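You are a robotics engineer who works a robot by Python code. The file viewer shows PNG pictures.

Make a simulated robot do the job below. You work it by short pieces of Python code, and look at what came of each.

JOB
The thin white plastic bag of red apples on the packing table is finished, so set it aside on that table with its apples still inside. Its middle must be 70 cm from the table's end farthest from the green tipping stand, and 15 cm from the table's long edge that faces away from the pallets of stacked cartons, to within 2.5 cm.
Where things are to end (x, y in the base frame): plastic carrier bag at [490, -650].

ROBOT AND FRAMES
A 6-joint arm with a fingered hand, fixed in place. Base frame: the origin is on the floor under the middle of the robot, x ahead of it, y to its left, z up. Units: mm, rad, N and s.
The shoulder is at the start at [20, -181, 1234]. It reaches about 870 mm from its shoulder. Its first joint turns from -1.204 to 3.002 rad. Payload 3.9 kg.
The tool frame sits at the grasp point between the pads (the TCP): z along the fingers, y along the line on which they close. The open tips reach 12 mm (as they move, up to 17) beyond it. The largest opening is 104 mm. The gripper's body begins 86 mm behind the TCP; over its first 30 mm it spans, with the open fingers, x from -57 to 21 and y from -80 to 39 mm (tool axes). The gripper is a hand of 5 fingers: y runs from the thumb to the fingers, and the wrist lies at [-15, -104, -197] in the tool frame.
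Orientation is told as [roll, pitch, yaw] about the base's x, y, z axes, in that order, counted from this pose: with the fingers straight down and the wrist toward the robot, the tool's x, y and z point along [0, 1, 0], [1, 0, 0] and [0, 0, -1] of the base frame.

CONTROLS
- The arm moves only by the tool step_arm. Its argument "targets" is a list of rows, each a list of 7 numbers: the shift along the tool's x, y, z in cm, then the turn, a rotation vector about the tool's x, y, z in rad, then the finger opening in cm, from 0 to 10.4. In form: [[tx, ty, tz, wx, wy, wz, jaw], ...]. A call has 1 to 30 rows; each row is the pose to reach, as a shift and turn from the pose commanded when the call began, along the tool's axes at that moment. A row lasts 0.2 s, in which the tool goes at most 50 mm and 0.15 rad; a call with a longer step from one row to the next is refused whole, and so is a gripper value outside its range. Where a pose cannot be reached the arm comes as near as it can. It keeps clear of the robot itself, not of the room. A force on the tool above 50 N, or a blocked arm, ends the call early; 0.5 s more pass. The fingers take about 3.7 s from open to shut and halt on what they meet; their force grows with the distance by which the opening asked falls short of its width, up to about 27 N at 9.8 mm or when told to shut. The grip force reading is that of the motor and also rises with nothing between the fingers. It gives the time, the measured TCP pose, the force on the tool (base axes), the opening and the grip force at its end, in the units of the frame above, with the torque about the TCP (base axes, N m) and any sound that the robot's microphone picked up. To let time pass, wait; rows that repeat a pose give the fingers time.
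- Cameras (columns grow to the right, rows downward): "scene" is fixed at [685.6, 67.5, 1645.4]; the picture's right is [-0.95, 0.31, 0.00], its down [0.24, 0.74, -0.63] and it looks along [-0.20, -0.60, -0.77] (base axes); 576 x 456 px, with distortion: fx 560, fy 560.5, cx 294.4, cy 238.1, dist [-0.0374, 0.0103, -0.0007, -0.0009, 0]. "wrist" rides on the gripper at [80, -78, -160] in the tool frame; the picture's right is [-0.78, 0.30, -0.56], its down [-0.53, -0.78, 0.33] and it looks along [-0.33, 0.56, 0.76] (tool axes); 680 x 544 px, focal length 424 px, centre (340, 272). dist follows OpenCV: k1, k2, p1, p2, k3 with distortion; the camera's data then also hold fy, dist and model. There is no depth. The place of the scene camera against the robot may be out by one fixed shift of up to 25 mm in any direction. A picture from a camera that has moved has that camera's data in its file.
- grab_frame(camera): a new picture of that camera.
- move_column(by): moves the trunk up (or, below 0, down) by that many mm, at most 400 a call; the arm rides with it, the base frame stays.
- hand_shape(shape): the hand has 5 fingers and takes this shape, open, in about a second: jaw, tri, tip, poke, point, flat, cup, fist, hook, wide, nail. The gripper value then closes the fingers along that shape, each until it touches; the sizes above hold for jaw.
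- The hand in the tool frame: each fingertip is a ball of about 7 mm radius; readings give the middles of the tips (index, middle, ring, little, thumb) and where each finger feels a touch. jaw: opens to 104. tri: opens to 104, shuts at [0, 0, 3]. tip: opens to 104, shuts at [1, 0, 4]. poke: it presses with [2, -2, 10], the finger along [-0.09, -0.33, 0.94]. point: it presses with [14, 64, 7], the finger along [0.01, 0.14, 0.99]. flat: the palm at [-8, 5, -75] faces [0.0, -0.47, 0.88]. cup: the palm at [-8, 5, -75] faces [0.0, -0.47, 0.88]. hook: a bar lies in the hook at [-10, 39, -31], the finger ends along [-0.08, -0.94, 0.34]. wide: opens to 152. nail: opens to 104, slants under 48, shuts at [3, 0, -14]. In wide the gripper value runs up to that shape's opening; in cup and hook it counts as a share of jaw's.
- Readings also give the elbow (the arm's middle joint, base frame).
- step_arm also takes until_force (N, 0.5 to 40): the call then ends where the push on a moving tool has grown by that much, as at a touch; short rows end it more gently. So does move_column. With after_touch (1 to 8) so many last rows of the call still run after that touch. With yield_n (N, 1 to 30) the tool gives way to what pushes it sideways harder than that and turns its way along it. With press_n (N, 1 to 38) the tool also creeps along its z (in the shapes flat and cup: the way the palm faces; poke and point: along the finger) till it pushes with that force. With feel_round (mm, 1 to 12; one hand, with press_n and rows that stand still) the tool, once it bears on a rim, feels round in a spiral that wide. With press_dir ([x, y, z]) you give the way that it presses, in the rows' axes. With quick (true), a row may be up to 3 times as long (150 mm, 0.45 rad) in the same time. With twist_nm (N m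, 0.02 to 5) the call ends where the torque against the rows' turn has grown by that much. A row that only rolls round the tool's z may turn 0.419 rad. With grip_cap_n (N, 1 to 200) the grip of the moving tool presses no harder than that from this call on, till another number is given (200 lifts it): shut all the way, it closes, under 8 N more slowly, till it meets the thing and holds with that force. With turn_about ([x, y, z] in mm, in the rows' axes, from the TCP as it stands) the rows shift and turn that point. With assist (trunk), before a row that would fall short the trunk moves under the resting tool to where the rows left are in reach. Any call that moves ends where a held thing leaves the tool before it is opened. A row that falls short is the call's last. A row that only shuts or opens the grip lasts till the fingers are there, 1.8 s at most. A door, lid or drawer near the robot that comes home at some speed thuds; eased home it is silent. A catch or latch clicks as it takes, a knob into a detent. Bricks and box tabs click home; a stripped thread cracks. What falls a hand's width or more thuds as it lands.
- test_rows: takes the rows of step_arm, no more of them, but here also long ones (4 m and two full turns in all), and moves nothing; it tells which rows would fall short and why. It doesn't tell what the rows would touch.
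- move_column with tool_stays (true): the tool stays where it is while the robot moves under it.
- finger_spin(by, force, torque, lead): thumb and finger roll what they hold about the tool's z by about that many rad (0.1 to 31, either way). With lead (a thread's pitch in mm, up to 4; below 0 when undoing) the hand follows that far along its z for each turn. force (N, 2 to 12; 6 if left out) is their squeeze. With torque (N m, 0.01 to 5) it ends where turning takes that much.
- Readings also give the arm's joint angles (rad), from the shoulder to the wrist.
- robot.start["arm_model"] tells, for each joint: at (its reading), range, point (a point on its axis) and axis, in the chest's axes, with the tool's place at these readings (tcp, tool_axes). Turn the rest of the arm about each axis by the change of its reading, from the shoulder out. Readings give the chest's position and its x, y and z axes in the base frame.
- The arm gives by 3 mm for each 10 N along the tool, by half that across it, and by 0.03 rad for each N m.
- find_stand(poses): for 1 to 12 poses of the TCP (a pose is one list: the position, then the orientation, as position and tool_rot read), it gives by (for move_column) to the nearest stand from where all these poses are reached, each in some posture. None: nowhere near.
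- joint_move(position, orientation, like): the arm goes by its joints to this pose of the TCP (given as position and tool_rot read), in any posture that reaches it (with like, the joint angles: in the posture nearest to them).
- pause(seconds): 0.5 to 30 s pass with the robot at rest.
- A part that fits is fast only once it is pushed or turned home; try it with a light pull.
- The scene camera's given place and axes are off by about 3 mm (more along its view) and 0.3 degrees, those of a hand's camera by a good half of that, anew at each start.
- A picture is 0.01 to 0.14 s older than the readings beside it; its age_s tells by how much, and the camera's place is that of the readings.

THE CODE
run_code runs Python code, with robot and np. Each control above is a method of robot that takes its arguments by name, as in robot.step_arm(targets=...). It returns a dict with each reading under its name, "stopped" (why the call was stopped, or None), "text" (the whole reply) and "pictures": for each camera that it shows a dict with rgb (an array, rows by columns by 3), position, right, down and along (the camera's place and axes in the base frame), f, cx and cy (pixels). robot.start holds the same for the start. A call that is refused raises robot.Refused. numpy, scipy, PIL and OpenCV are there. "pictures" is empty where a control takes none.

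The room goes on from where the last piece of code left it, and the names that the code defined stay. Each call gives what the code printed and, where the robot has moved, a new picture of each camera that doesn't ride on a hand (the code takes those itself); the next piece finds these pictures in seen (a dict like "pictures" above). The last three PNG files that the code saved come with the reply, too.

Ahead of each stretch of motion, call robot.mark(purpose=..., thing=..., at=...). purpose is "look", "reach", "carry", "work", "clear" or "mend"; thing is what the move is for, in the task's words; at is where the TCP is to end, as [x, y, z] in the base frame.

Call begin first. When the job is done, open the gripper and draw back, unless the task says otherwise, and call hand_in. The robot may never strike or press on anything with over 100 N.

Request:
begin()

```text
The code runs in /workdir/runs/start0.
time: 0.0
position: [601.4, -109.9, 1212.1]
tool_rot: [0.001, -0.003, -0.001]
ft_force: [0.7, 1.4, -0.1]
wrist_torque: [0.03, 0.01, 0.01]
gripper_width: 103.7
finger_force: 0.1
shape: jaw
fingertips: [[6.6, 57.7, 2.8], [-11.1, 58.9, 3.8], [-28.2, 58.6, 0.3], [-42.8, 57.0, -18.5], [-0.6, -59.1, 1.7]]
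joint angles: [1.262, -0.302, 0.0, 1.435, -0.283, -2.012, 0.044]
elbow: [328.2, -79.3, 1157.5]
trunk travel left (down, up): [-338.0, 119.0]
chest position: [-16.9, -2.2, 1234.9]
chest axes: [[0.9992, 0.0, -0.0406], [0.0, 1.0, 0.0013], [0.0406, -0.0013, 0.9992]]
at 0 s; pictures: scene
```

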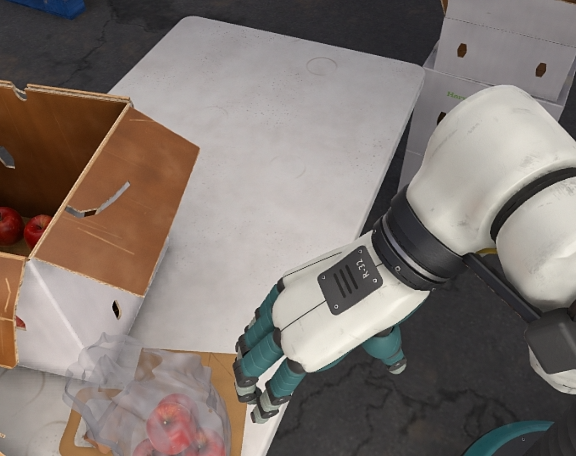

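```python
from PIL import Image
import json
print(robot.start.keys())
print(robot.start['arm_model'])
def save(p,name,s=1):
    im=Image.fromarray(np.asarray(p['rgb']).astype(np.uint8))
    if s!=1: im=im.resize((int(im.width*s),int(im.height*s)),Image.LANCZOS)
    im.save(name)
def info(p): print({k:v for k,v in p.items() if k!='rgb'})
w=robot.grab_frame(camera='wrist'); print(w['text'])
s=robot.grab_frame(camera='scene')
W0=w['pictures']['wrist']; S0=s['pictures']['scene']
info(W0);info(S0)
save(W0,'w0.png',1.5); save(S0,'s0.png',2)
```

```text
dict_keys(['stopped', 'text', 'time', 'position', 'tool_rot', 'ft_force', 'wrist_torque', 'gripper_width', 'finger_force', 'shape', 'fingertips', 'joint angles', 'elbow', 'trunk travel left (down, up)', 'chest position', 'chest axes', 'pictures', 'arm_model'])
{'at': [1.261, -0.30264, 0.0, 1.43449, -0.28239, -2.01324, 0.04381], 'range': [[-1.15192, 2.96706], [-0.40143, 2.56563], [0.0, 0.0], [0.03491, 2.51327], [-2.86234, 2.86234], [-2.00713, 2.00713], [-3.00197, 3.00197]], 'point': [[37.5, -110.0, 1.1], [37.4, -179.7, 1.2], [127.8, -150.2, -27.5], [347.6, -81.2, -66.1], [414.3, -68.4, 9.2], [503.7, -121.5, 197.6], [538.7, -121.6, 155.1]], 'axis': [[-0.0001, -1.0, 0.0013], [-0.3029, -0.0012, -0.953], [0.0, 0.0, 0.0], [0.284, -0.9547, -0.0891], [0.4237, 0.0416, 0.9049], [0.033, -0.999, 0.0305], [0.6367, -0.0025, -0.7711]], 'slides': [False, False, False, False, False, False, False], 'tcp': [616.8, -107.1, 5.1], 'tool_axes': [[0.0008, 1.0, -0.0026], [0.999, -0.0007, 0.0444], [0.0444, -0.0026, -0.999]]}
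taken
{'position': array([ 523.5,  -29.9, 1370.5]), 'right': array([ 0.2955, -0.7767,  0.5563]), 'down': array([-0.7765, -0.5345, -0.3337]), 'along': array([ 0.5565, -0.3334, -0.7611]), 'f': 424.2, 'cx': 340.0, 'cy': 272.0, 'age_s': 0.038}
{'position': array([ 685.6,   67.5, 1645.4]), 'right': array([-0.9512,  0.3086,  0.    ]), 'down': array([ 0.2391,  0.7371, -0.6321]), 'along': array([-0.195 , -0.6013, -0.7749]), 'f': 560.0, 'cx': 294.4, 'cy': 238.1, 'fy': 560.5, 'dist': array([-0.0374,  0.0103, -0.0007, -0.0009,  0.    ]), 'model': 'radial', 'age_s': 0.023}
at 0 s; pictures: w0.png, s0.png
```

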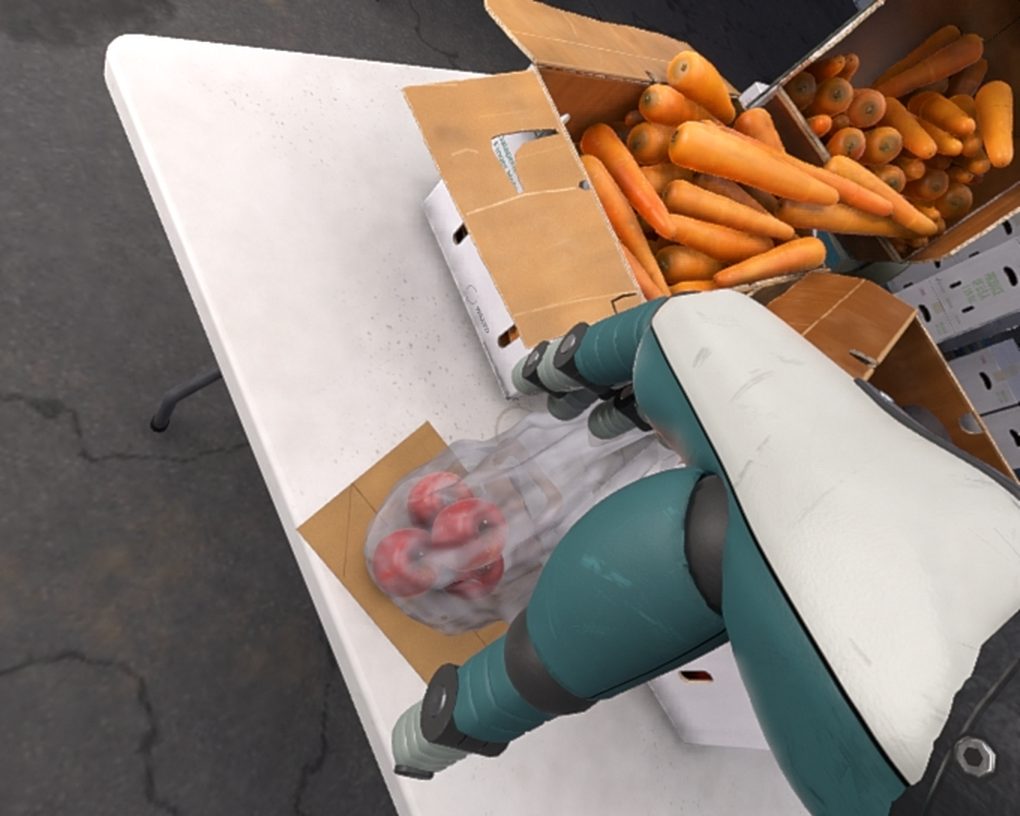

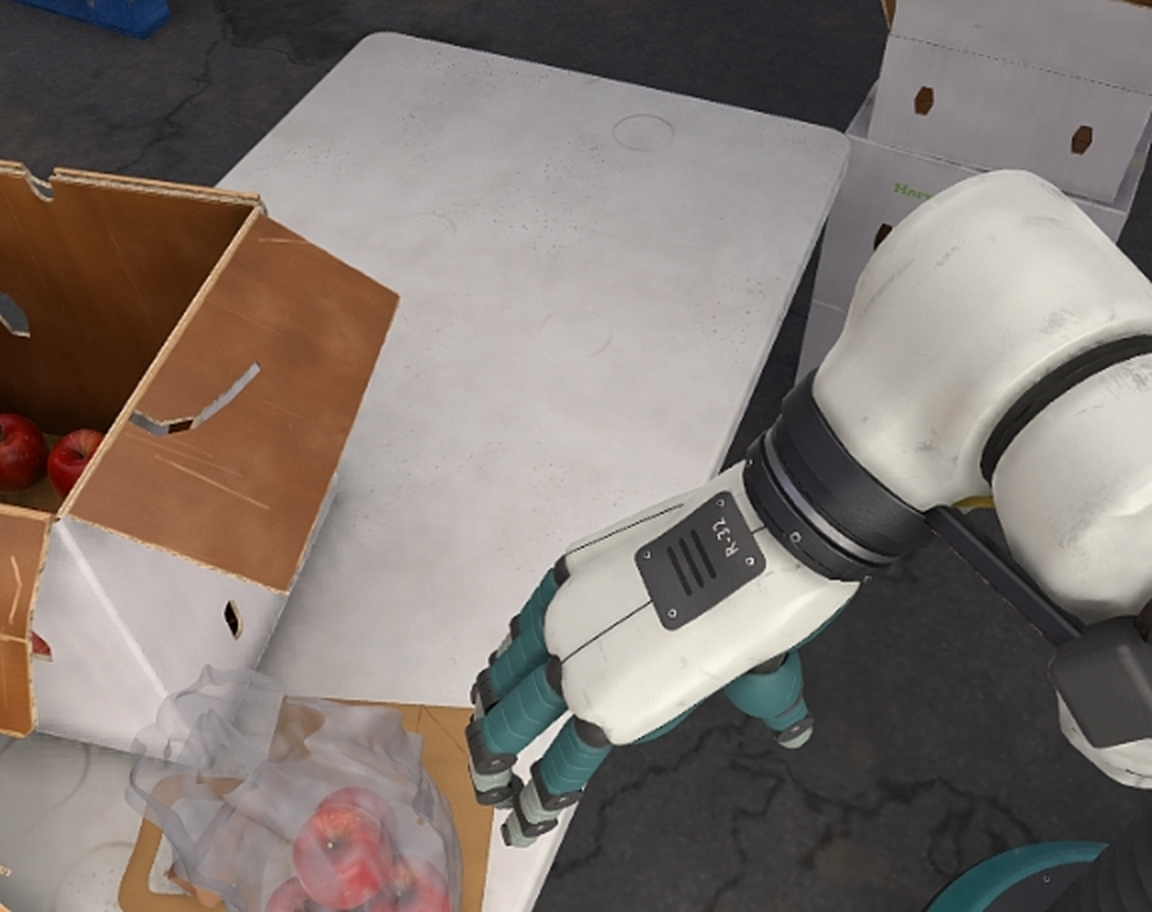

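```python
import cv2
def crop(p,box,name,s=4):
    im=Image.fromarray(np.asarray(p['rgb']).astype(np.uint8)).crop(box)
    im=im.resize((im.width*s,im.height*s),Image.BICUBIC); im.save(name)
def ray(p,u,v):
    if 'dist' in p:
        K=np.array([[p['f'],0,p['cx']],[0,p.get('fy',p['f']),p['cy']],[0,0,1.]])
        x,y=cv2.undistortPoints(np.array([[[u,v]]],float),K,np.array(p['dist']))[0,0]
    else: x,y=(u-p['cx'])/p['f'],(v-p['cy'])/p['f']
    d=np.array(p['along'])+x*np.array(p['right'])+y*np.array(p['down'])
    return np.array(p['position'],float),d/np.linalg.norm(d)
def onz(p,u,v,z):
    o,d=ray(p,u,v); return o+d*(z-o[2])/d[2]
def tri(*obs):
    A=np.zeros((3,3));b=np.zeros(3);rs=[ray(*o) for o in obs]
    for o,d in rs:
        M=np.eye(3)-np.outer(d,d);A+=M;b+=M@o
    X=np.linalg.solve(A,b)
    return X.round(1),[round(float(np.linalg.norm(np.cross(X-o,d))),1) for o,d in rs]
def proj(p,X):
    X=np.asarray(X,float)-p['position']
    c=np.array([X@p['right'],X@p['down'],X@p['along']]);x,y=c[0]/c[2],c[1]/c[2]
    if 'dist' in p:
        k1,k2,p1,p2,k3=p['dist'];r=x*x+y*y;k=1+k1*r+k2*r*r
        x,y=x*k+2*p1*x*y+p2*(r+2*x*x),y*k+p1*(r+2*y*y)+2*p2*x*y
    return np.array([p['cx']+p['f']*x,p['cy']+p.get('fy',p['f'])*y])
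crop(S0,(40,310,280,456),'a.png',5)
crop(W0,(190,240,470,470),'b.png',4)
print(tri((S0,166,422.5),(W0,484/1.5,522/1.5)))
for z in (700,750,800,850,900):
    print(z,[onz(S0,u,v,z).round()[:2] for u,v in [(186,16),(424,66),(358,236),(108,93),(270,450)]],[onz(W0,u/1.5,v/1.5,z).round()[:2] for u,v in [(115,38),(298,527),(412,810),(430,421)]])
```

```text
(array([ 768. , -271.5,  862. ]), [1.9, 1.9])
700 [array([  495., -1659.]), array([ -114., -1167.]), array([ 314., -629.]), array([  780., -1321.]), array([ 627., -244.])] [array([1129.,  308.]), array([ 731., -146.]), array([ 536., -380.]), array([ 926., -227.])]
750 [array([  505., -1568.]), array([  -71., -1101.]), array([ 333., -592.]), array([  775., -1247.]), array([ 630., -227.])] [array([1084.,  283.]), array([ 716., -137.]), array([ 535., -353.]), array([ 896., -213.])]
800 [array([  516., -1476.]), array([  -29., -1036.]), array([ 353., -555.]), array([  770., -1174.]), array([ 634., -211.])] [array([1039.,  257.]), array([ 700., -129.]), array([ 535., -327.]), array([ 866., -198.])]
850 [array([  526., -1385.]), array([  13., -971.]), array([ 373., -518.]), array([  765., -1100.]), array([ 637., -195.])] [array([994., 232.]), array([ 685., -120.]), array([ 534., -301.]), array([ 836., -183.])]
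900 [array([  536., -1294.]), array([  55., -906.]), array([ 392., -481.]), array([  760., -1027.]), array([ 640., -178.])] [array([949., 207.]), array([ 669., -111.]), array([ 533., -275.]), array([ 806., -168.])]
at 0 s; pictures: a.png, b.png
```

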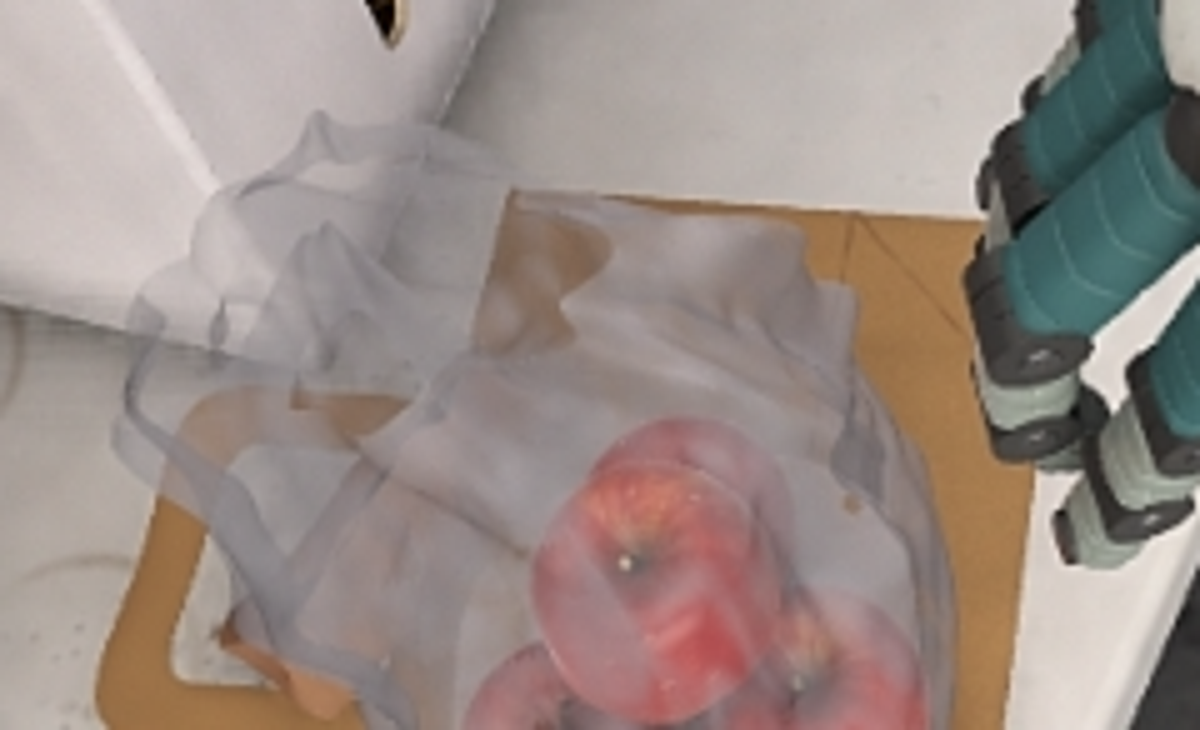

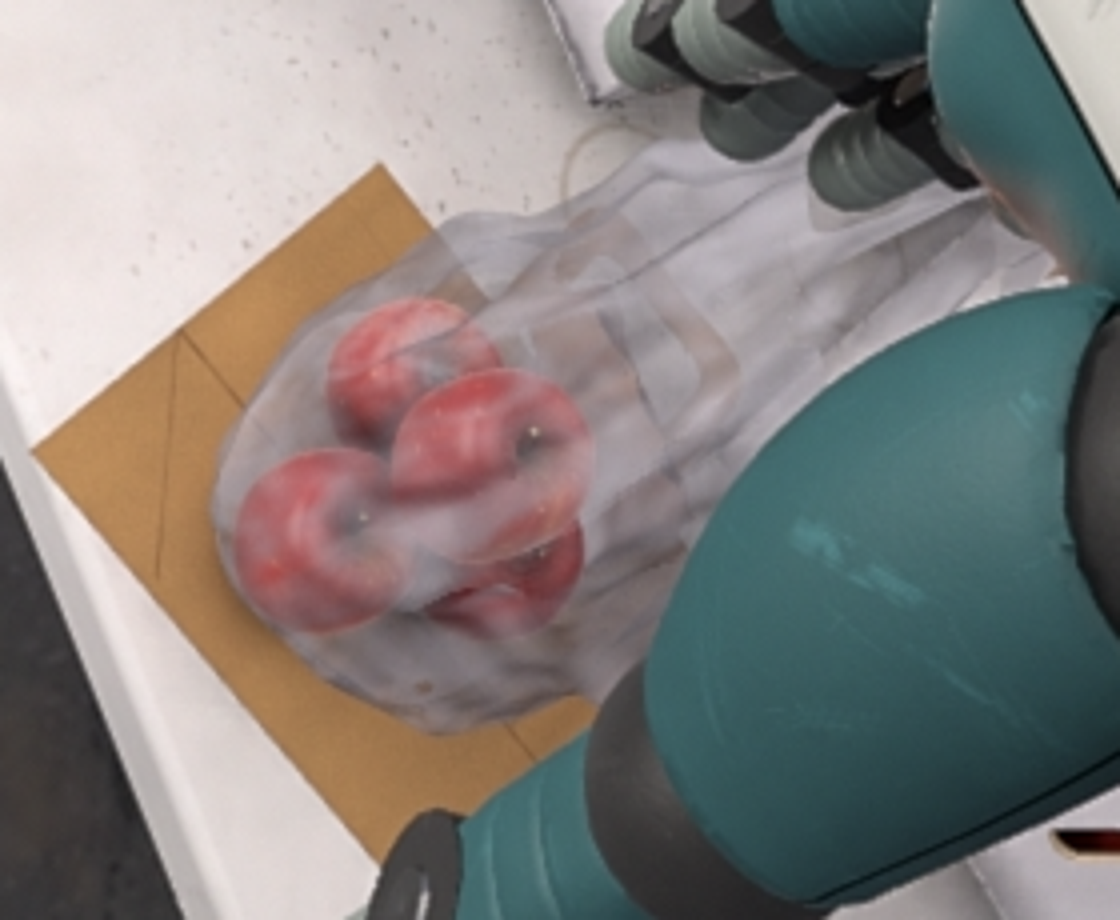

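```python
def ortho(p,z,x0=200,x1=1200,y0=-1000,y1=100,res=1.0):
    xs=np.arange(x1,x0,-res);ys=np.arange(y1,y0,-res)
    X,Y=np.meshgrid(xs,ys,indexing='ij')
    P=np.stack([X,Y,np.full_like(X,z)],-1)
    uv=proj(p,P)
    return cv2.remap(np.asarray(p['rgb']).astype(np.uint8),uv[0].astype(np.float32),uv[1].astype(np.float32),cv2.INTER_CUBIC)
a=ortho(S0,740);b=ortho(W0,740)
Image.fromarray(np.hstack([a,b])).save('o.png')
Image.fromarray((a//2+b//2)).save('o2.png')
for z in range(740,1200,50): print(z,proj(S0,[765,-255,z]).round(),proj(W0,[765,-255,z]).round())
print('stem2',tri((S0,40+797/5,310+683/5),(W0,190+362/4,240+517/4)))
print('spot',tri((S0,40+851/5,310+502/5),(W0,190+424/4,240+687/4)))
```

```text
740 [184. 462.] [276. 360.]
790 [179. 451.] [290. 354.]
840 [173. 440.] [306. 348.]
890 [167. 427.] [324. 341.]
940 [160. 413.] [345. 332.]
990 [152. 397.] [369. 323.]
1040 [144. 379.] [397. 312.]
1090 [134. 359.] [430. 298.]
1140 [123. 337.] [470. 283.]
1190 [111. 311.] [518. 263.]
stem2 (array([ 732.9, -246.5,  801.9]), [1.1, 1.1])
spot (array([ 706.6, -322.6,  740.7]), [1.7, 1.7])
at 0 s; pictures: o2.png
```

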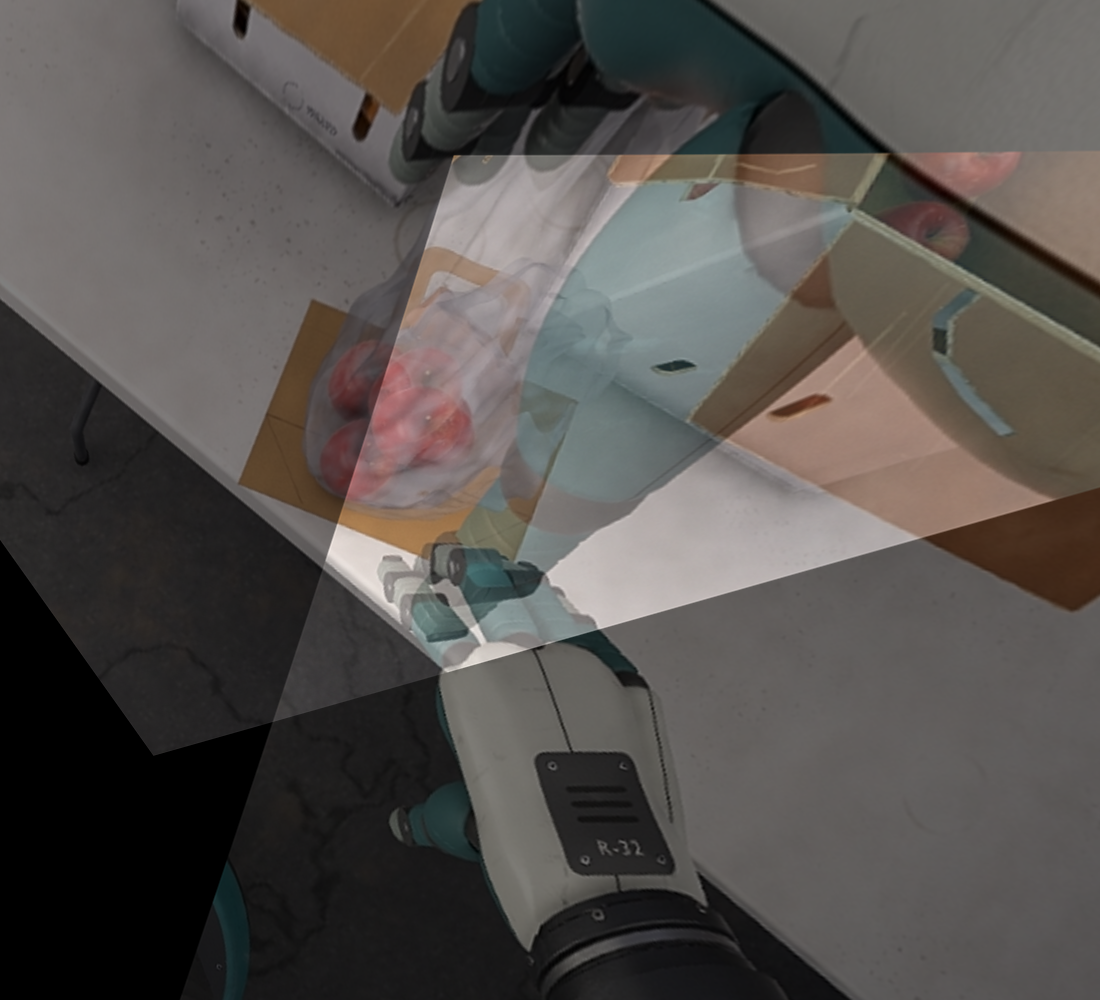

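```python
def avg(cam,n=6):
    ps=[robot.grab_frame(camera=cam)['pictures'][cam] for _ in range(n)]
    p=dict(ps[-1]);p['rgb']=np.mean([np.asarray(q['rgb'],float) for q in ps],0);return p
def crope(p,box,name,s=5,lo=70,hi=220,grid=True):
    a=np.asarray(p['rgb'],np.float32)[box[1]:box[3],box[0]:box[2]]
    a=cv2.resize(a,None,fx=s,fy=s,interpolation=cv2.INTER_CUBIC)
    a=np.ascontiguousarray(np.clip((a-lo)/(hi-lo)*255,0,255).astype(np.uint8))
    if grid:
        for u in range((box[0]//20+1)*20,box[2],20):
            x=int((u-box[0]+.5)*s);cv2.line(a,(x,0),(x,10),(255,255,0),1);cv2.putText(a,str(u),(x-12,24),0,0.45,(255,255,0),1)
        for v in range((box[1]//20+1)*20,box[3],20):
            y=int((v-box[1]+.5)*s);cv2.line(a,(0,y),(10,y),(255,255,0),1);cv2.putText(a,str(v),(12,y+4),0,0.45,(255,255,0),1)
    Image.fromarray(a).save(name)
S0=avg('scene');W0=avg('wrist')
crope(S0,(50,320,240,456),'a.png',6,80,190)
crope(W0,(270,240,480,420),'b.png',6,110,230)
```

```text
at 0 s; pictures: a.png, b.png
```

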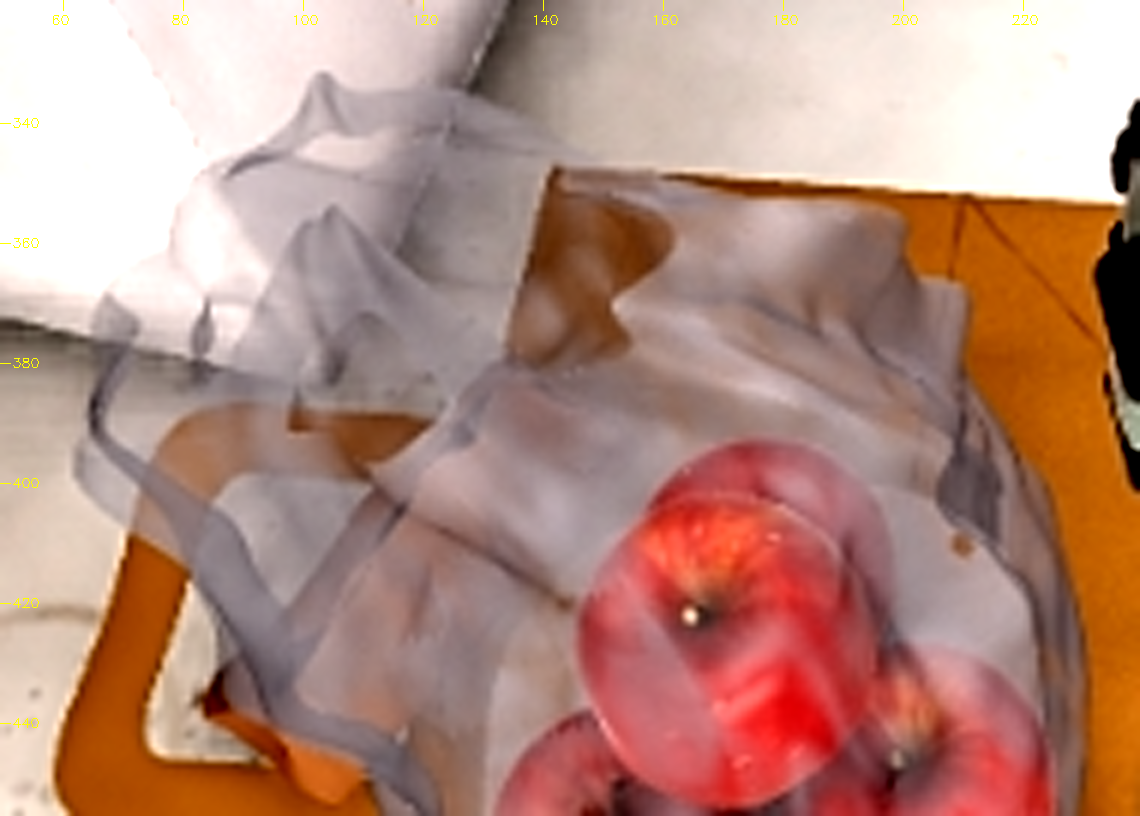

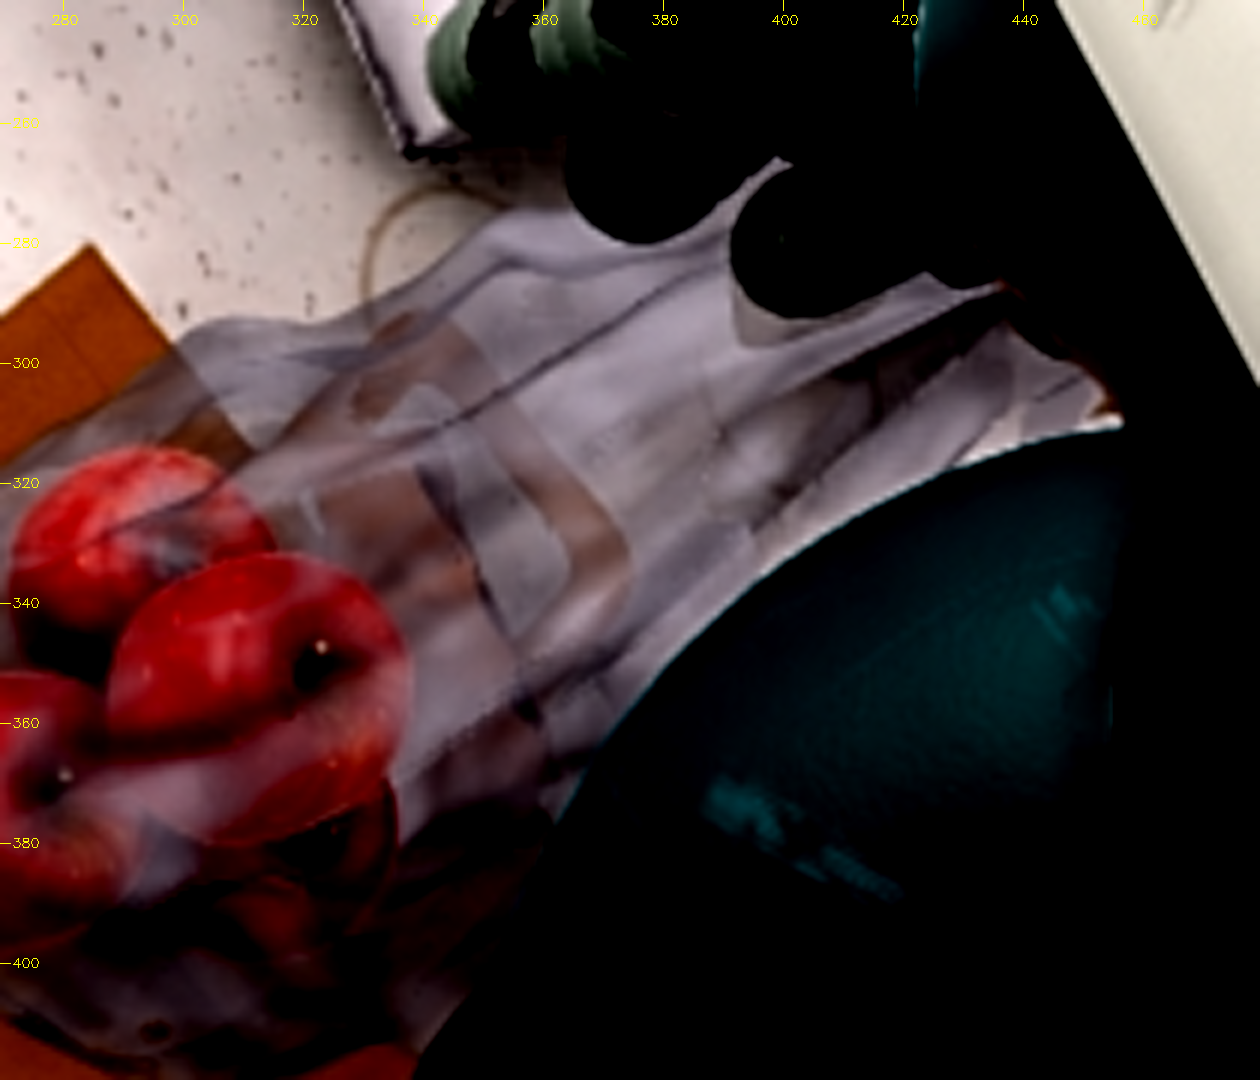

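```python
from scipy.spatial.transform import Rotation as Rot, Slerp
R0=np.array([[0,1,0],[1,0,0],[0,0,-1.]]).T
def Rof(rpy): return Rot.from_euler('xyz',rpy).as_matrix()@R0
def rpyof(R): return Rot.from_matrix(R@R0.T).as_euler('xyz')
cur={'p':np.array(robot.start['position'],float),'R':Rof(robot.start['tool_rot']),'j':10.4}
def rows_for(poses):
    rows=[]
    for p,R,j in poses:
        t=cur['R'].T@(np.asarray(p,float)-cur['p'])/10
        w=Rot.from_matrix(cur['R'].T@R).as_rotvec()
        rows.append([*map(float,t),*map(float,w),float(j)])
    return rows
def line(p,R,j=None,step=30,astep=0.1,n=None):
    p=np.asarray(p,float); j=cur['j'] if j is None else j
    ang=np.linalg.norm(Rot.from_matrix(cur['R'].T@R).as_rotvec())
    if n is None: n=max(2,int(np.ceil(1.5*max(np.linalg.norm(p-cur['p'])/step,ang/astep))))
    sl=Slerp([0,1],Rot.from_matrix([cur['R'],R]))
    out=[]
    for i in range(1,n+1):
        t=i/n;s=t*t*(3-2*t)
        out.append((cur['p']+(p-cur['p'])*s,sl(s).as_matrix(),j))
    return out
def go(poses,**kw):
    r=robot.step_arm(targets=rows_for(poses),**kw)
    if r['stopped'] is None and np.linalg.norm(np.array(r['position'])-poses[-1][0])<8:
        cur['p'],cur['R']=np.array(poses[-1][0],float),poses[-1][1]
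    else:
        cur['p'],cur['R']=np.array(r['position'],float),Rof(r['tool_rot'])
    cur['j']=poses[-1][2]
    print(r['text']);return r
P=line([630,-245,1205],Rof([0,-0.1,-0.35]),step=40)
print(robot.test_rows(targets=rows_for(P))['text'])
robot.mark(purpose='reach',thing='plastic carrier bag',at=[630,-245,1205])
r=go(P)
W1=avg('wrist');S1=avg('scene');info(W1)
save(W1,'w1.png',2)
```

```text
every row is in reach
fingertips at the last pose, as now bent (base frame): [[686.0, -258.0, 1210.0], [681.0, -275.0, 1209.0], [675.0, -290.0, 1213.0], [666.0, -303.0, 1231.0], [574.0, -224.0, 1199.0]]
time: 2.2
position: [630.7, -243.1, 1204.9]
tool_rot: [-0.001, -0.105, -0.348]
ft_force: [0.0, -0.1, 0.6]
wrist_torque: [0.03, 0.0, -0.01]
gripper_width: 103.7
finger_force: 0.1
shape: jaw
fingertips: [[6.6, 57.7, 2.8], [-11.1, 58.9, 3.8], [-28.2, 58.6, 0.3], [-42.8, 57.0, -18.5], [-0.6, -59.1, 1.7]]
joint angles: [1.229, -0.072, 0.0, 1.414, -0.316, -1.876, 0.192]
elbow: [336.4, -154.4, 1141.8]
joints allow a turn about the tool's z of: [1.047, -1.222]
trunk travel left (down, up): [-338.0, 119.0]
chest position: [-16.8, -2.7, 1234.7]
chest axes: [[0.9992, 0.0001, -0.0407], [0.0, 1.0, 0.0019], [0.0407, -0.0019, 0.9992]]
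{'position': array([ 571. , -136.6, 1354.1]), 'right': array([-0.0418, -0.8089,  0.5865]), 'down': array([-0.8767, -0.2518, -0.4099]), 'along': array([ 0.4793, -0.5312, -0.6986]), 'f': 424.2, 'cx': 340.0, 'cy': 272.0, 'age_s': 0.025}
at 2 s; pictures: scene, w1.png
```

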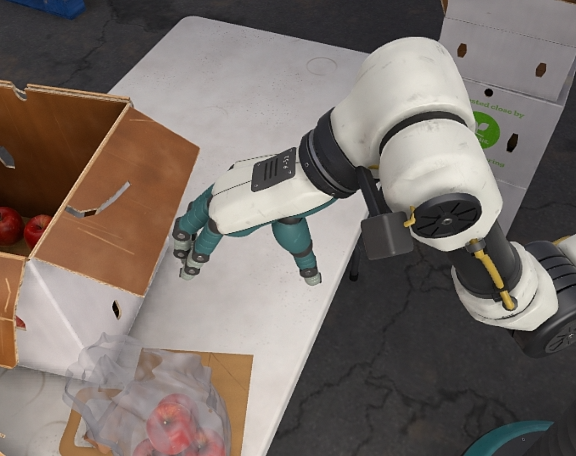

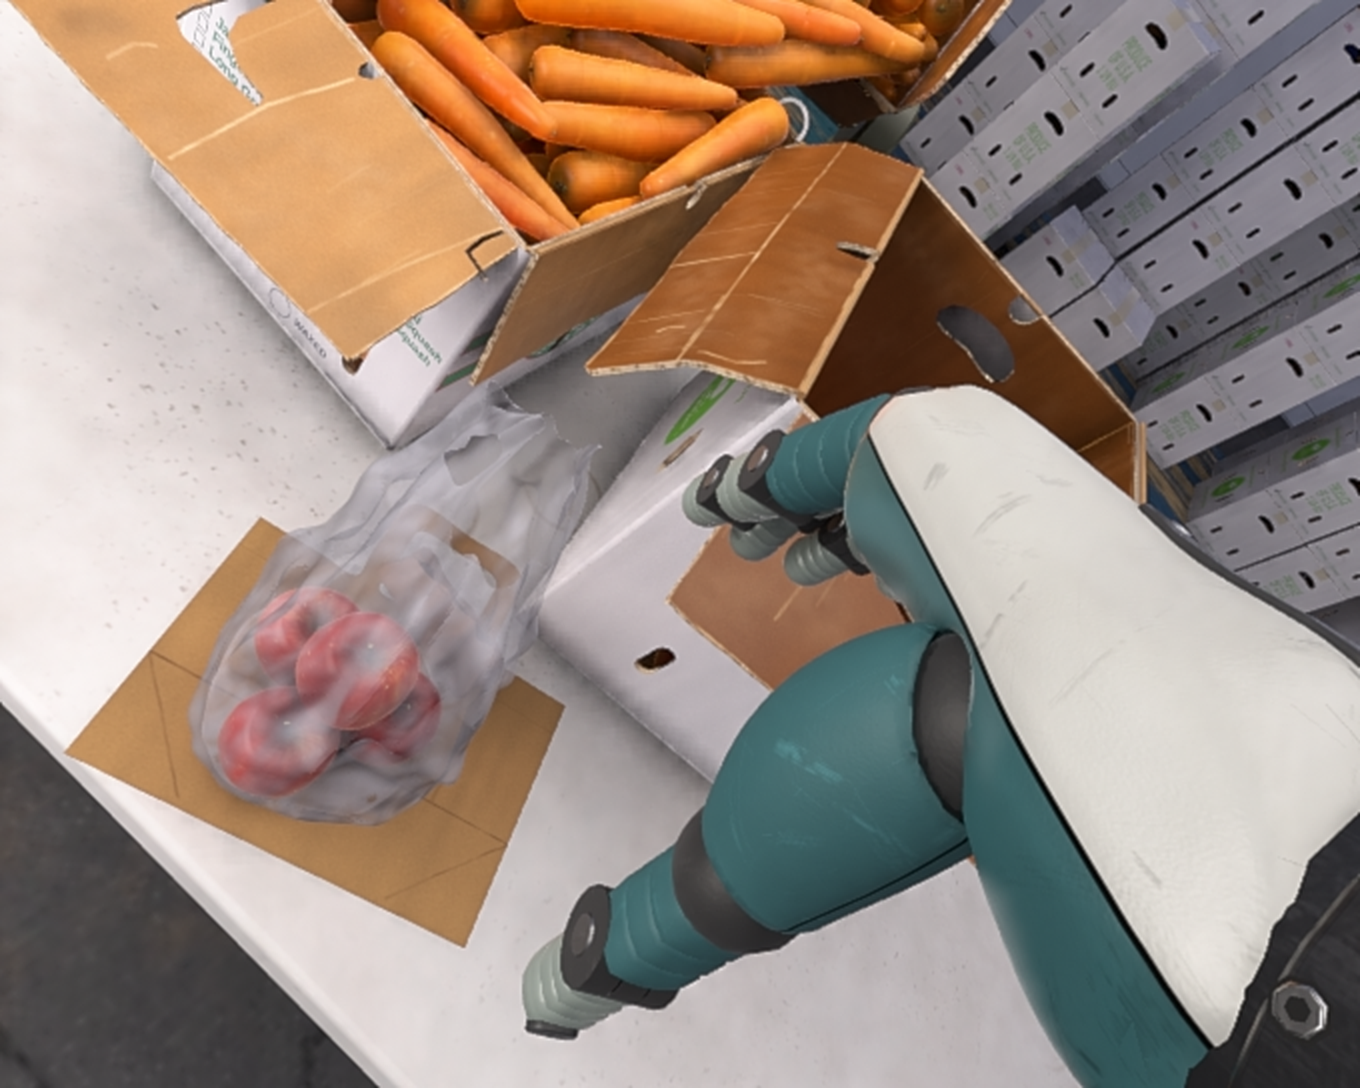

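```python
crope(W1,(150,175,320,345),'a.png',7,80,220)
crope(S1,(50,320,220,456),'b.png',7,70,200)
# box points
print('flap corner',tri((S1,144,296),(W1,668/2,601/2)))
print('box top corner',tri((S1,28,259),(W1,800/2,397/2)))
print('paper corner',tri((S1,253,355),(W1,465/2,946/2)))
print('paper corner2',tri((S1,142,347.5),(W1,564/2,707/2)))
print('paper corner3',tri((W0,198.3,352.7),(W1,66/2,752/2)))
print('paper corner4',tri((W0,284.5,280.3),(W1,262/2,517/2)))
print('stem',tri((S1,164.5,422),(W0,323,347.5),(W1,370/2,646/2)))
```

```text
flap corner (array([ 746.4, -361.7, 1049. ]), [1.8, 1.8])
box top corner (array([ 872.1, -428.5, 1092.9]), [2.2, 2.2])
paper corner (array([ 613.2, -388.6,  765.2]), [0.1, 0.1])
paper corner2 (array([ 797. , -472.6,  744.1]), [2.2, 2.2])
paper corner3 (array([ 720.1, -140.7,  731.9]), [0.7, 0.7])
paper corner4 (array([ 915.7, -218.4,  716.1]), [0.8, 0.8])
stem (array([ 770.2, -273. ,  860.5]), [2.4, 2.4, 0.5])
at 2 s; pictures: a.png, b.png
```

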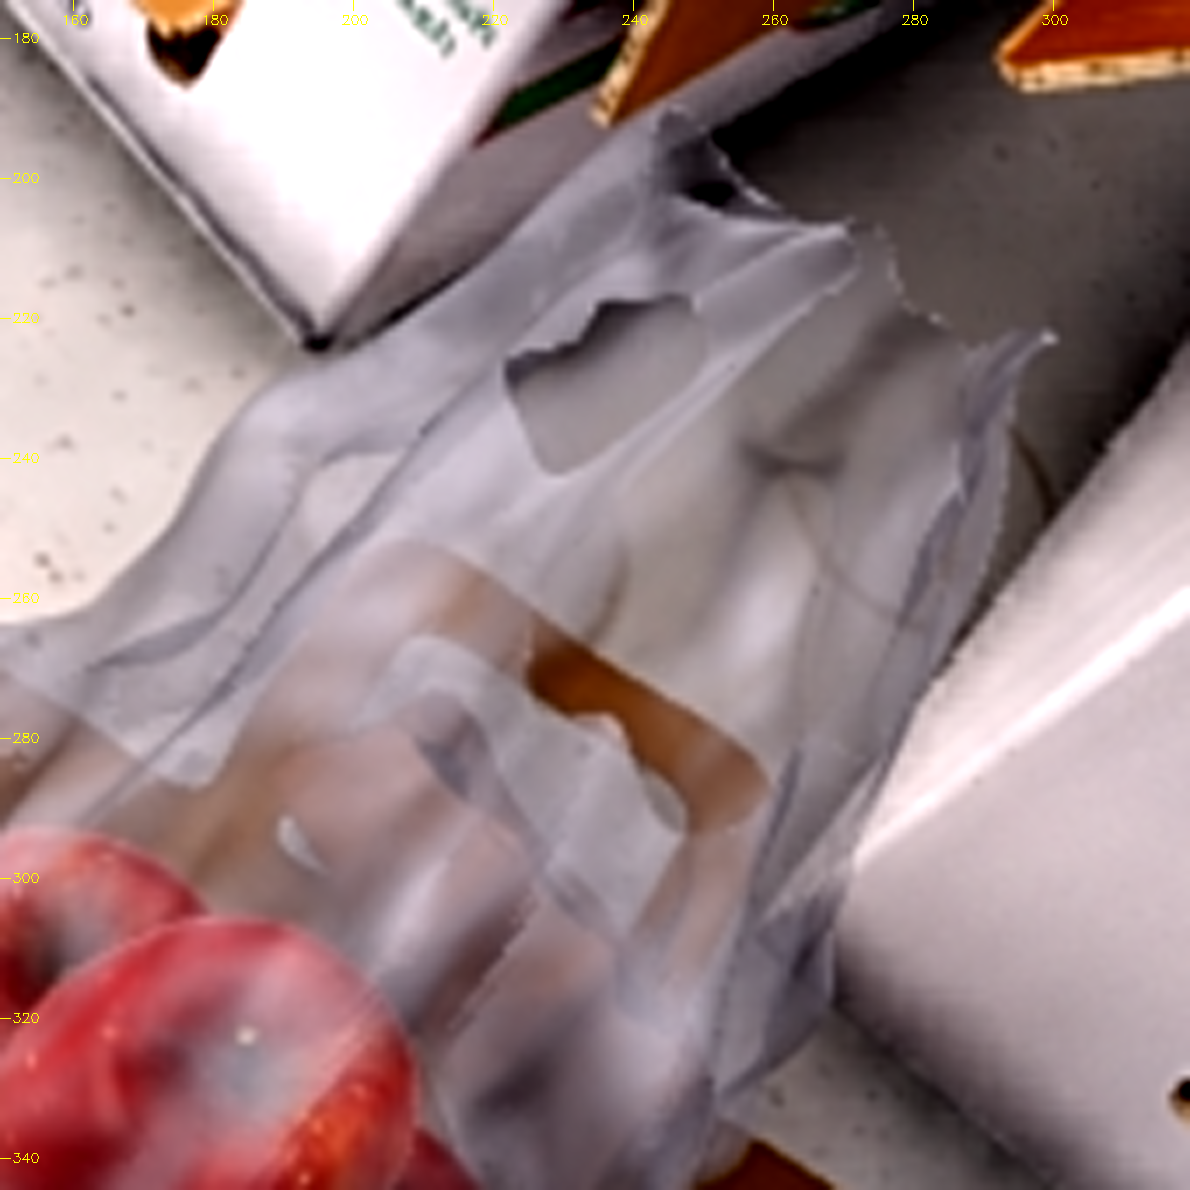

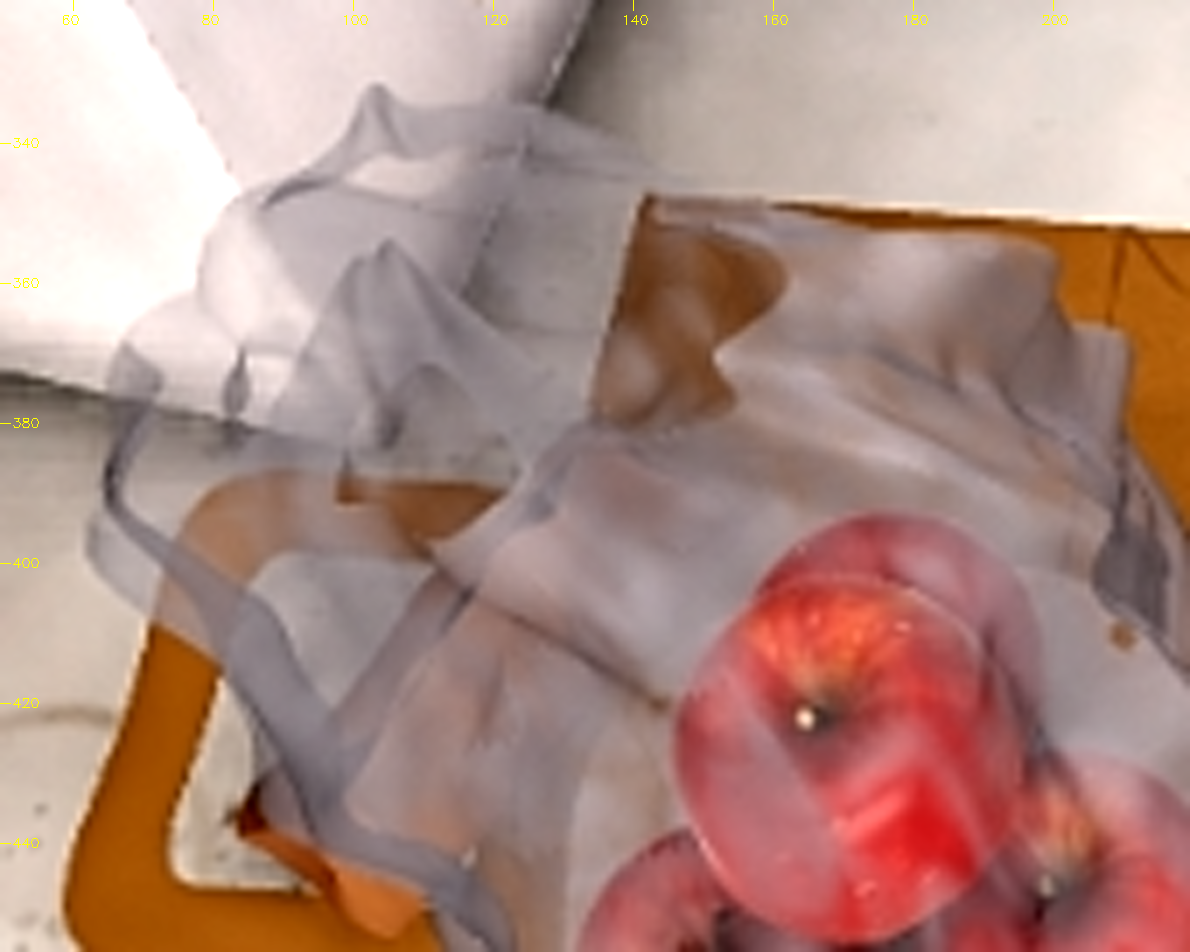

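```python
Wp={'A':(299,222.5),'B':(270,207),'C':(246,190),'D':(275,207),'E':(222,227),'F':(230,242),'G':(251,202),'H':(262,241),'I':(178,287),'J':(247,291),'K':(225,272),'L':(268,320),'M':(185,232),'N':(237,277),'O':(248,217)}
Sp={'a':(103,332),'b':(105,354),'c':(67,369),'d':(80,352),'e':(98,391),'f':(111,398),'g':(83,375),'h':(77,361),'i':(65,390),'j':(162,359),'k':(134,379),'l':(152,369),'m':(84,437),'n':(105,382),'o':(87,349),'p':(199,356),'q':(111,372)}
for k,w in Wp.items():
    out=[]
    for k2,s in Sp.items():
        X,e=tri((W1,*w),(S1,*s))
        if e[0]<5: out.append((k2,X.round().tolist(),e[0]))
    print(k,out)
# rectified stereo pair
def rect(pa,pb,T,f=2200,size=(700,900)):
    b=np.array(pb['position'])-pa['position'];b/=np.linalg.norm(b)
    outs=[]
    for p in (pa,pb):
        d=np.array(T)-p['position'];D=np.linalg.norm(d);d/=D
        y=np.cross(d,b);y/=np.linalg.norm(y);x=np.cross(y,d)
        U,V=np.meshgrid(np.arange(size[0])-size[0]/2,np.arange(size[1])-size[1]/2)
        Pt=np.array(T)+(U[...,None]*x+V[...,None]*y)/3.5
        uv=proj(p,Pt)
        outs.append(cv2.remap(np.asarray(p['rgb'],np.float32),uv[0].astype(np.float32),uv[1].astype(np.float32),cv2.INTER_CUBIC))
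    return outs
a,b=rect(S1,W1,[810,-285,1030])
Image.fromarray(np.hstack([np.clip((a-70)/130*255,0,255),np.clip((b-80)/140*255,0,255)]).astype(np.uint8)).save('r.png')
```

```text
A [('a', [794.0, -300.0, 1086.0], 2.3), ('d', [836.0, -325.0, 1031.0], 4.6), ('o', [824.0, -316.0, 1046.0], 4.1)]
B [('b', [794.0, -267.0, 1093.0], 2.2), ('c', [853.0, -302.0, 1023.0], 3.0), ('g', [832.0, -285.0, 1043.0], 3.9)]
C [('i', [854.0, -269.0, 1034.0], 3.0), ('j', [730.0, -206.0, 1170.0], 4.7), ('n', [798.0, -239.0, 1093.0], 2.8), ('q', [787.0, -237.0, 1108.0], 0.5)]
D [('b', [794.0, -269.0, 1093.0], 0.1), ('c', [854.0, -305.0, 1023.0], 0.4), ('h', [835.0, -296.0, 1047.0], 2.5)]
E [('f', [807.0, -250.0, 1025.0], 1.0), ('j', [730.0, -216.0, 1135.0], 4.5), ('k', [768.0, -233.0, 1080.0], 3.4), ('l', [744.0, -222.0, 1114.0], 2.8), ('p', [696.0, -194.0, 1176.0], 3.5)]
F [('f', [814.0, -269.0, 992.0], 1.1), ('j', [732.0, -228.0, 1117.0], 3.2), ('k', [773.0, -249.0, 1055.0], 1.7), ('l', [747.0, -234.0, 1093.0], 1.4), ('p', [696.0, -202.0, 1164.0], 4.7)]
G [('g', [828.0, -270.0, 1052.0], 4.7), ('i', [862.0, -285.0, 1009.0], 1.6), ('n', [802.0, -250.0, 1076.0], 4.1), ('q', [791.0, -247.0, 1092.0], 0.6)]
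H [('g', [850.0, -323.0, 964.0], 2.9), ('i', [893.0, -348.0, 900.0], 1.1), ('q', [804.0, -288.0, 1023.0], 2.9)]
I []
J [('e', [868.0, -381.0, 799.0], 4.3), ('j', [740.0, -275.0, 1037.0], 1.2), ('k', [791.0, -315.0, 938.0], 1.2), ('l', [759.0, -288.0, 1000.0], 1.1)]
K [('p', [696.0, -215.0, 1134.0], 1.6)]
L [('n', [886.0, -477.0, 663.0], 4.4), ('q', [859.0, -452.0, 727.0], 1.4)]
M []
N [('f', [834.0, -321.0, 890.0], 0.7), ('j', [737.0, -256.0, 1065.0], 3.8), ('k', [784.0, -288.0, 981.0], 2.4), ('l', [754.0, -267.0, 1033.0], 1.9), ('p', [697.0, -222.0, 1128.0], 4.8)]
O [('e', [821.0, -267.0, 1030.0], 4.7), ('i', [870.0, -300.0, 974.0], 4.8), ('j', [732.0, -220.0, 1145.0], 4.1), ('n', [807.0, -262.0, 1050.0], 1.8), ('q', [794.0, -258.0, 1069.0], 1.7)]
at 2 s; pictures: r.png
```

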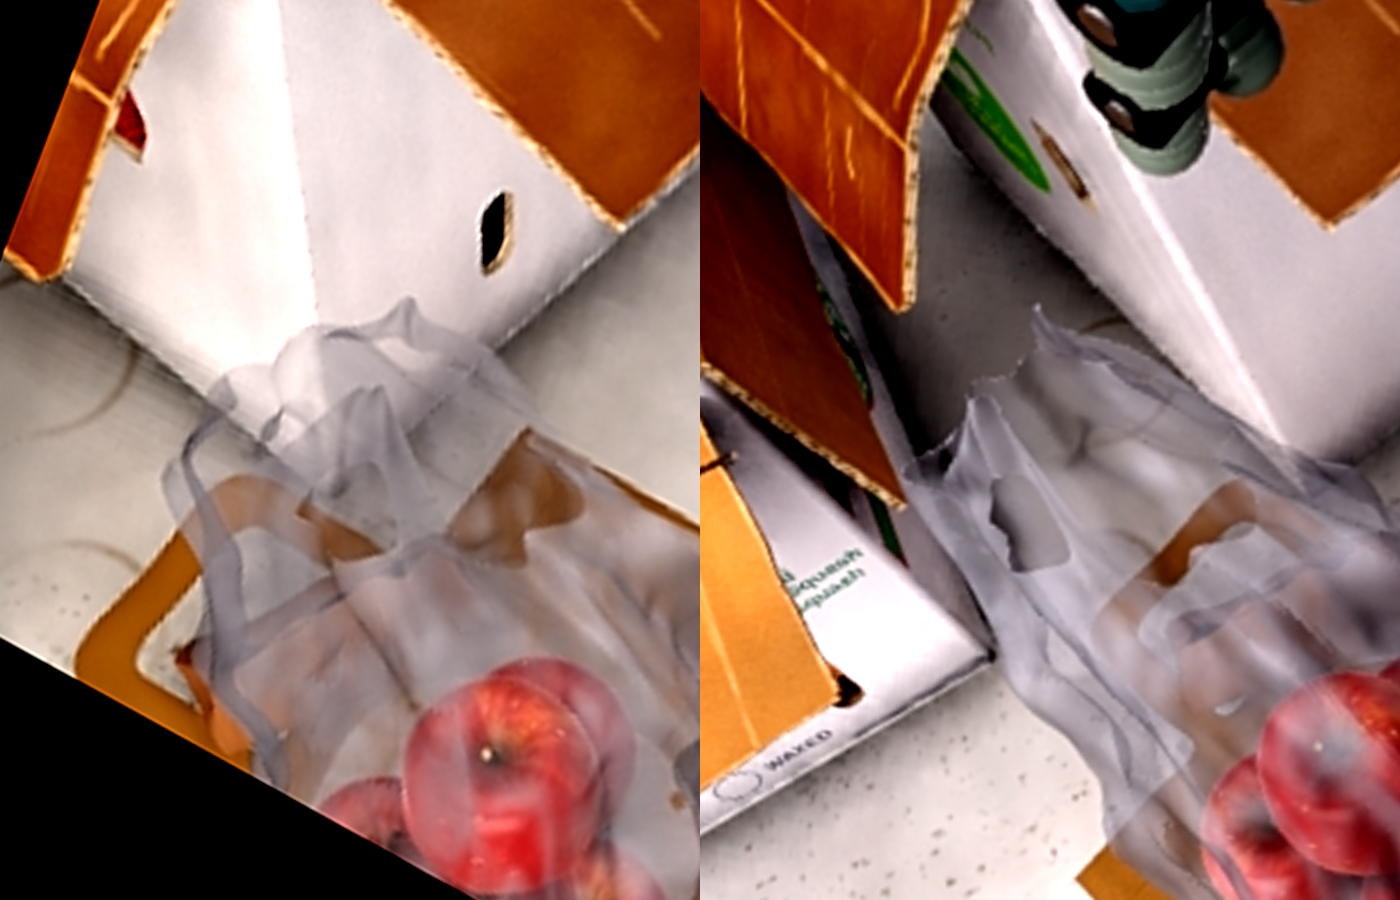

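```python
def Rg(a,psi,roll=0):
    z=np.array([np.cos(a)*np.cos(psi),np.cos(a)*np.sin(psi),-np.sin(a)]);y=np.array([np.sin(psi),-np.cos(psi),0]);x=np.cross(y,z)
    return np.stack([x,y,z],1)@Rot.from_rotvec([0,0,roll]).as_matrix()
print('far flap corner',onz(S1,199,148,1049),'box far top',onz(S1,131,100,1093))
for a in (0,20,35,50,65,80):
  for psi in (0,-0.3):
    R=Rg(np.radians(a),psi)
    p=[812,-285,1035]
    f=robot.find_stand(poses=[[*p,*map(float,rpyof(R))]])
    t=robot.test_rows(targets=rows_for([(p,R,10.4)]))
    print(a,psi,f['text'],'|',t['text'].split('\n')[0][:250])
```

```text
far flap corner [ 622.47971038 -616.97391179 1049.        ] box far top [ 707.48073444 -713.08620332 1093.        ]
0 0 by: -300.0 | would fall short: row 1 (row 1: joint 6 at its end (1 is at the shoulder); short by 22.0 mm and 0.157 rad; another posture of the arm reaches the last pose; with assist the robot looks for a place from which the rows are in reach)
0 -0.3 by: -300.0 | would fall short: row 1 (row 1: joint 6 at its end (1 is at the shoulder); short by 33.0 mm and 0.262 rad; the last pose is in reach with the trunk moved by -150.0 mm; with assist the robot looks for a place from which the rows are in reach)
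20 0 by: -300.0 | every row is in reach
20 -0.3 by: -300.0 | would fall short: row 1 (row 1: joint 3, 6 at its end (1 is at the shoulder); short by 13.0 mm and 0.087 rad; the last pose is in reach with the trunk moved by -150.0 mm; with assist the robot looks for a place from which the rows are in reach)
35 0 by: -200.0 | every row is in reach
35 -0.3 by: -200.0 | would fall short: row 1 (row 1: joint 3 at its end (1 is at the shoulder); short by 23.0 mm and 0.157 rad; the last pose is in reach with the trunk moved by -100.0 mm; with assist the robot looks for a place from which the rows are in reach)
50 0 by: None | would fall short: row 1 (row 1: joint 3 at its end (1 is at the shoulder); short by 17.0 mm and 0.087 rad; the last pose is in reach with the trunk moved by -50.0 mm; with assist the robot looks for a place from which the rows are in reach)
50 -0.3 by: None | would fall short: row 1 (row 1: joint 3 at its end (1 is at the shoulder); short by 46.0 mm and 0.279 rad; no clear posture reaches the last pose from here; with assist the robot looks for a place from which the rows are in reach)
65 0 by: None | would fall short: row 1 (row 1: joint 3 at its end (1 is at the shoulder); short by 56.0 mm and 0.279 rad; no clear posture reaches the last pose from here; with assist the robot looks for a place from which the rows are in reach)
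65 -0.3 by: None | would fall short: row 1 (row 1: joint 3 at its end (1 is at the shoulder); short by 77.0 mm and 0.471 rad; no clear posture reaches the last pose from here; with assist the robot looks for a place from which the rows are in reach)
80 0 by: None | would fall short: row 1 (row 1: joint 3 at its end (1 is at the shoulder); short by 94.0 mm and 0.454 rad; no clear posture reaches the last pose from here; with assist the robot looks for a place from which the rows are in reach)
80 -0.3 by: None | would fall short: row 1 (row 1: the arm is stretched; short by 110.0 mm and 0.663 rad; no clear posture reaches the last pose from here; with assist the robot looks for a place from which the rows are in reach)
at 2 s; pictures: scene
```

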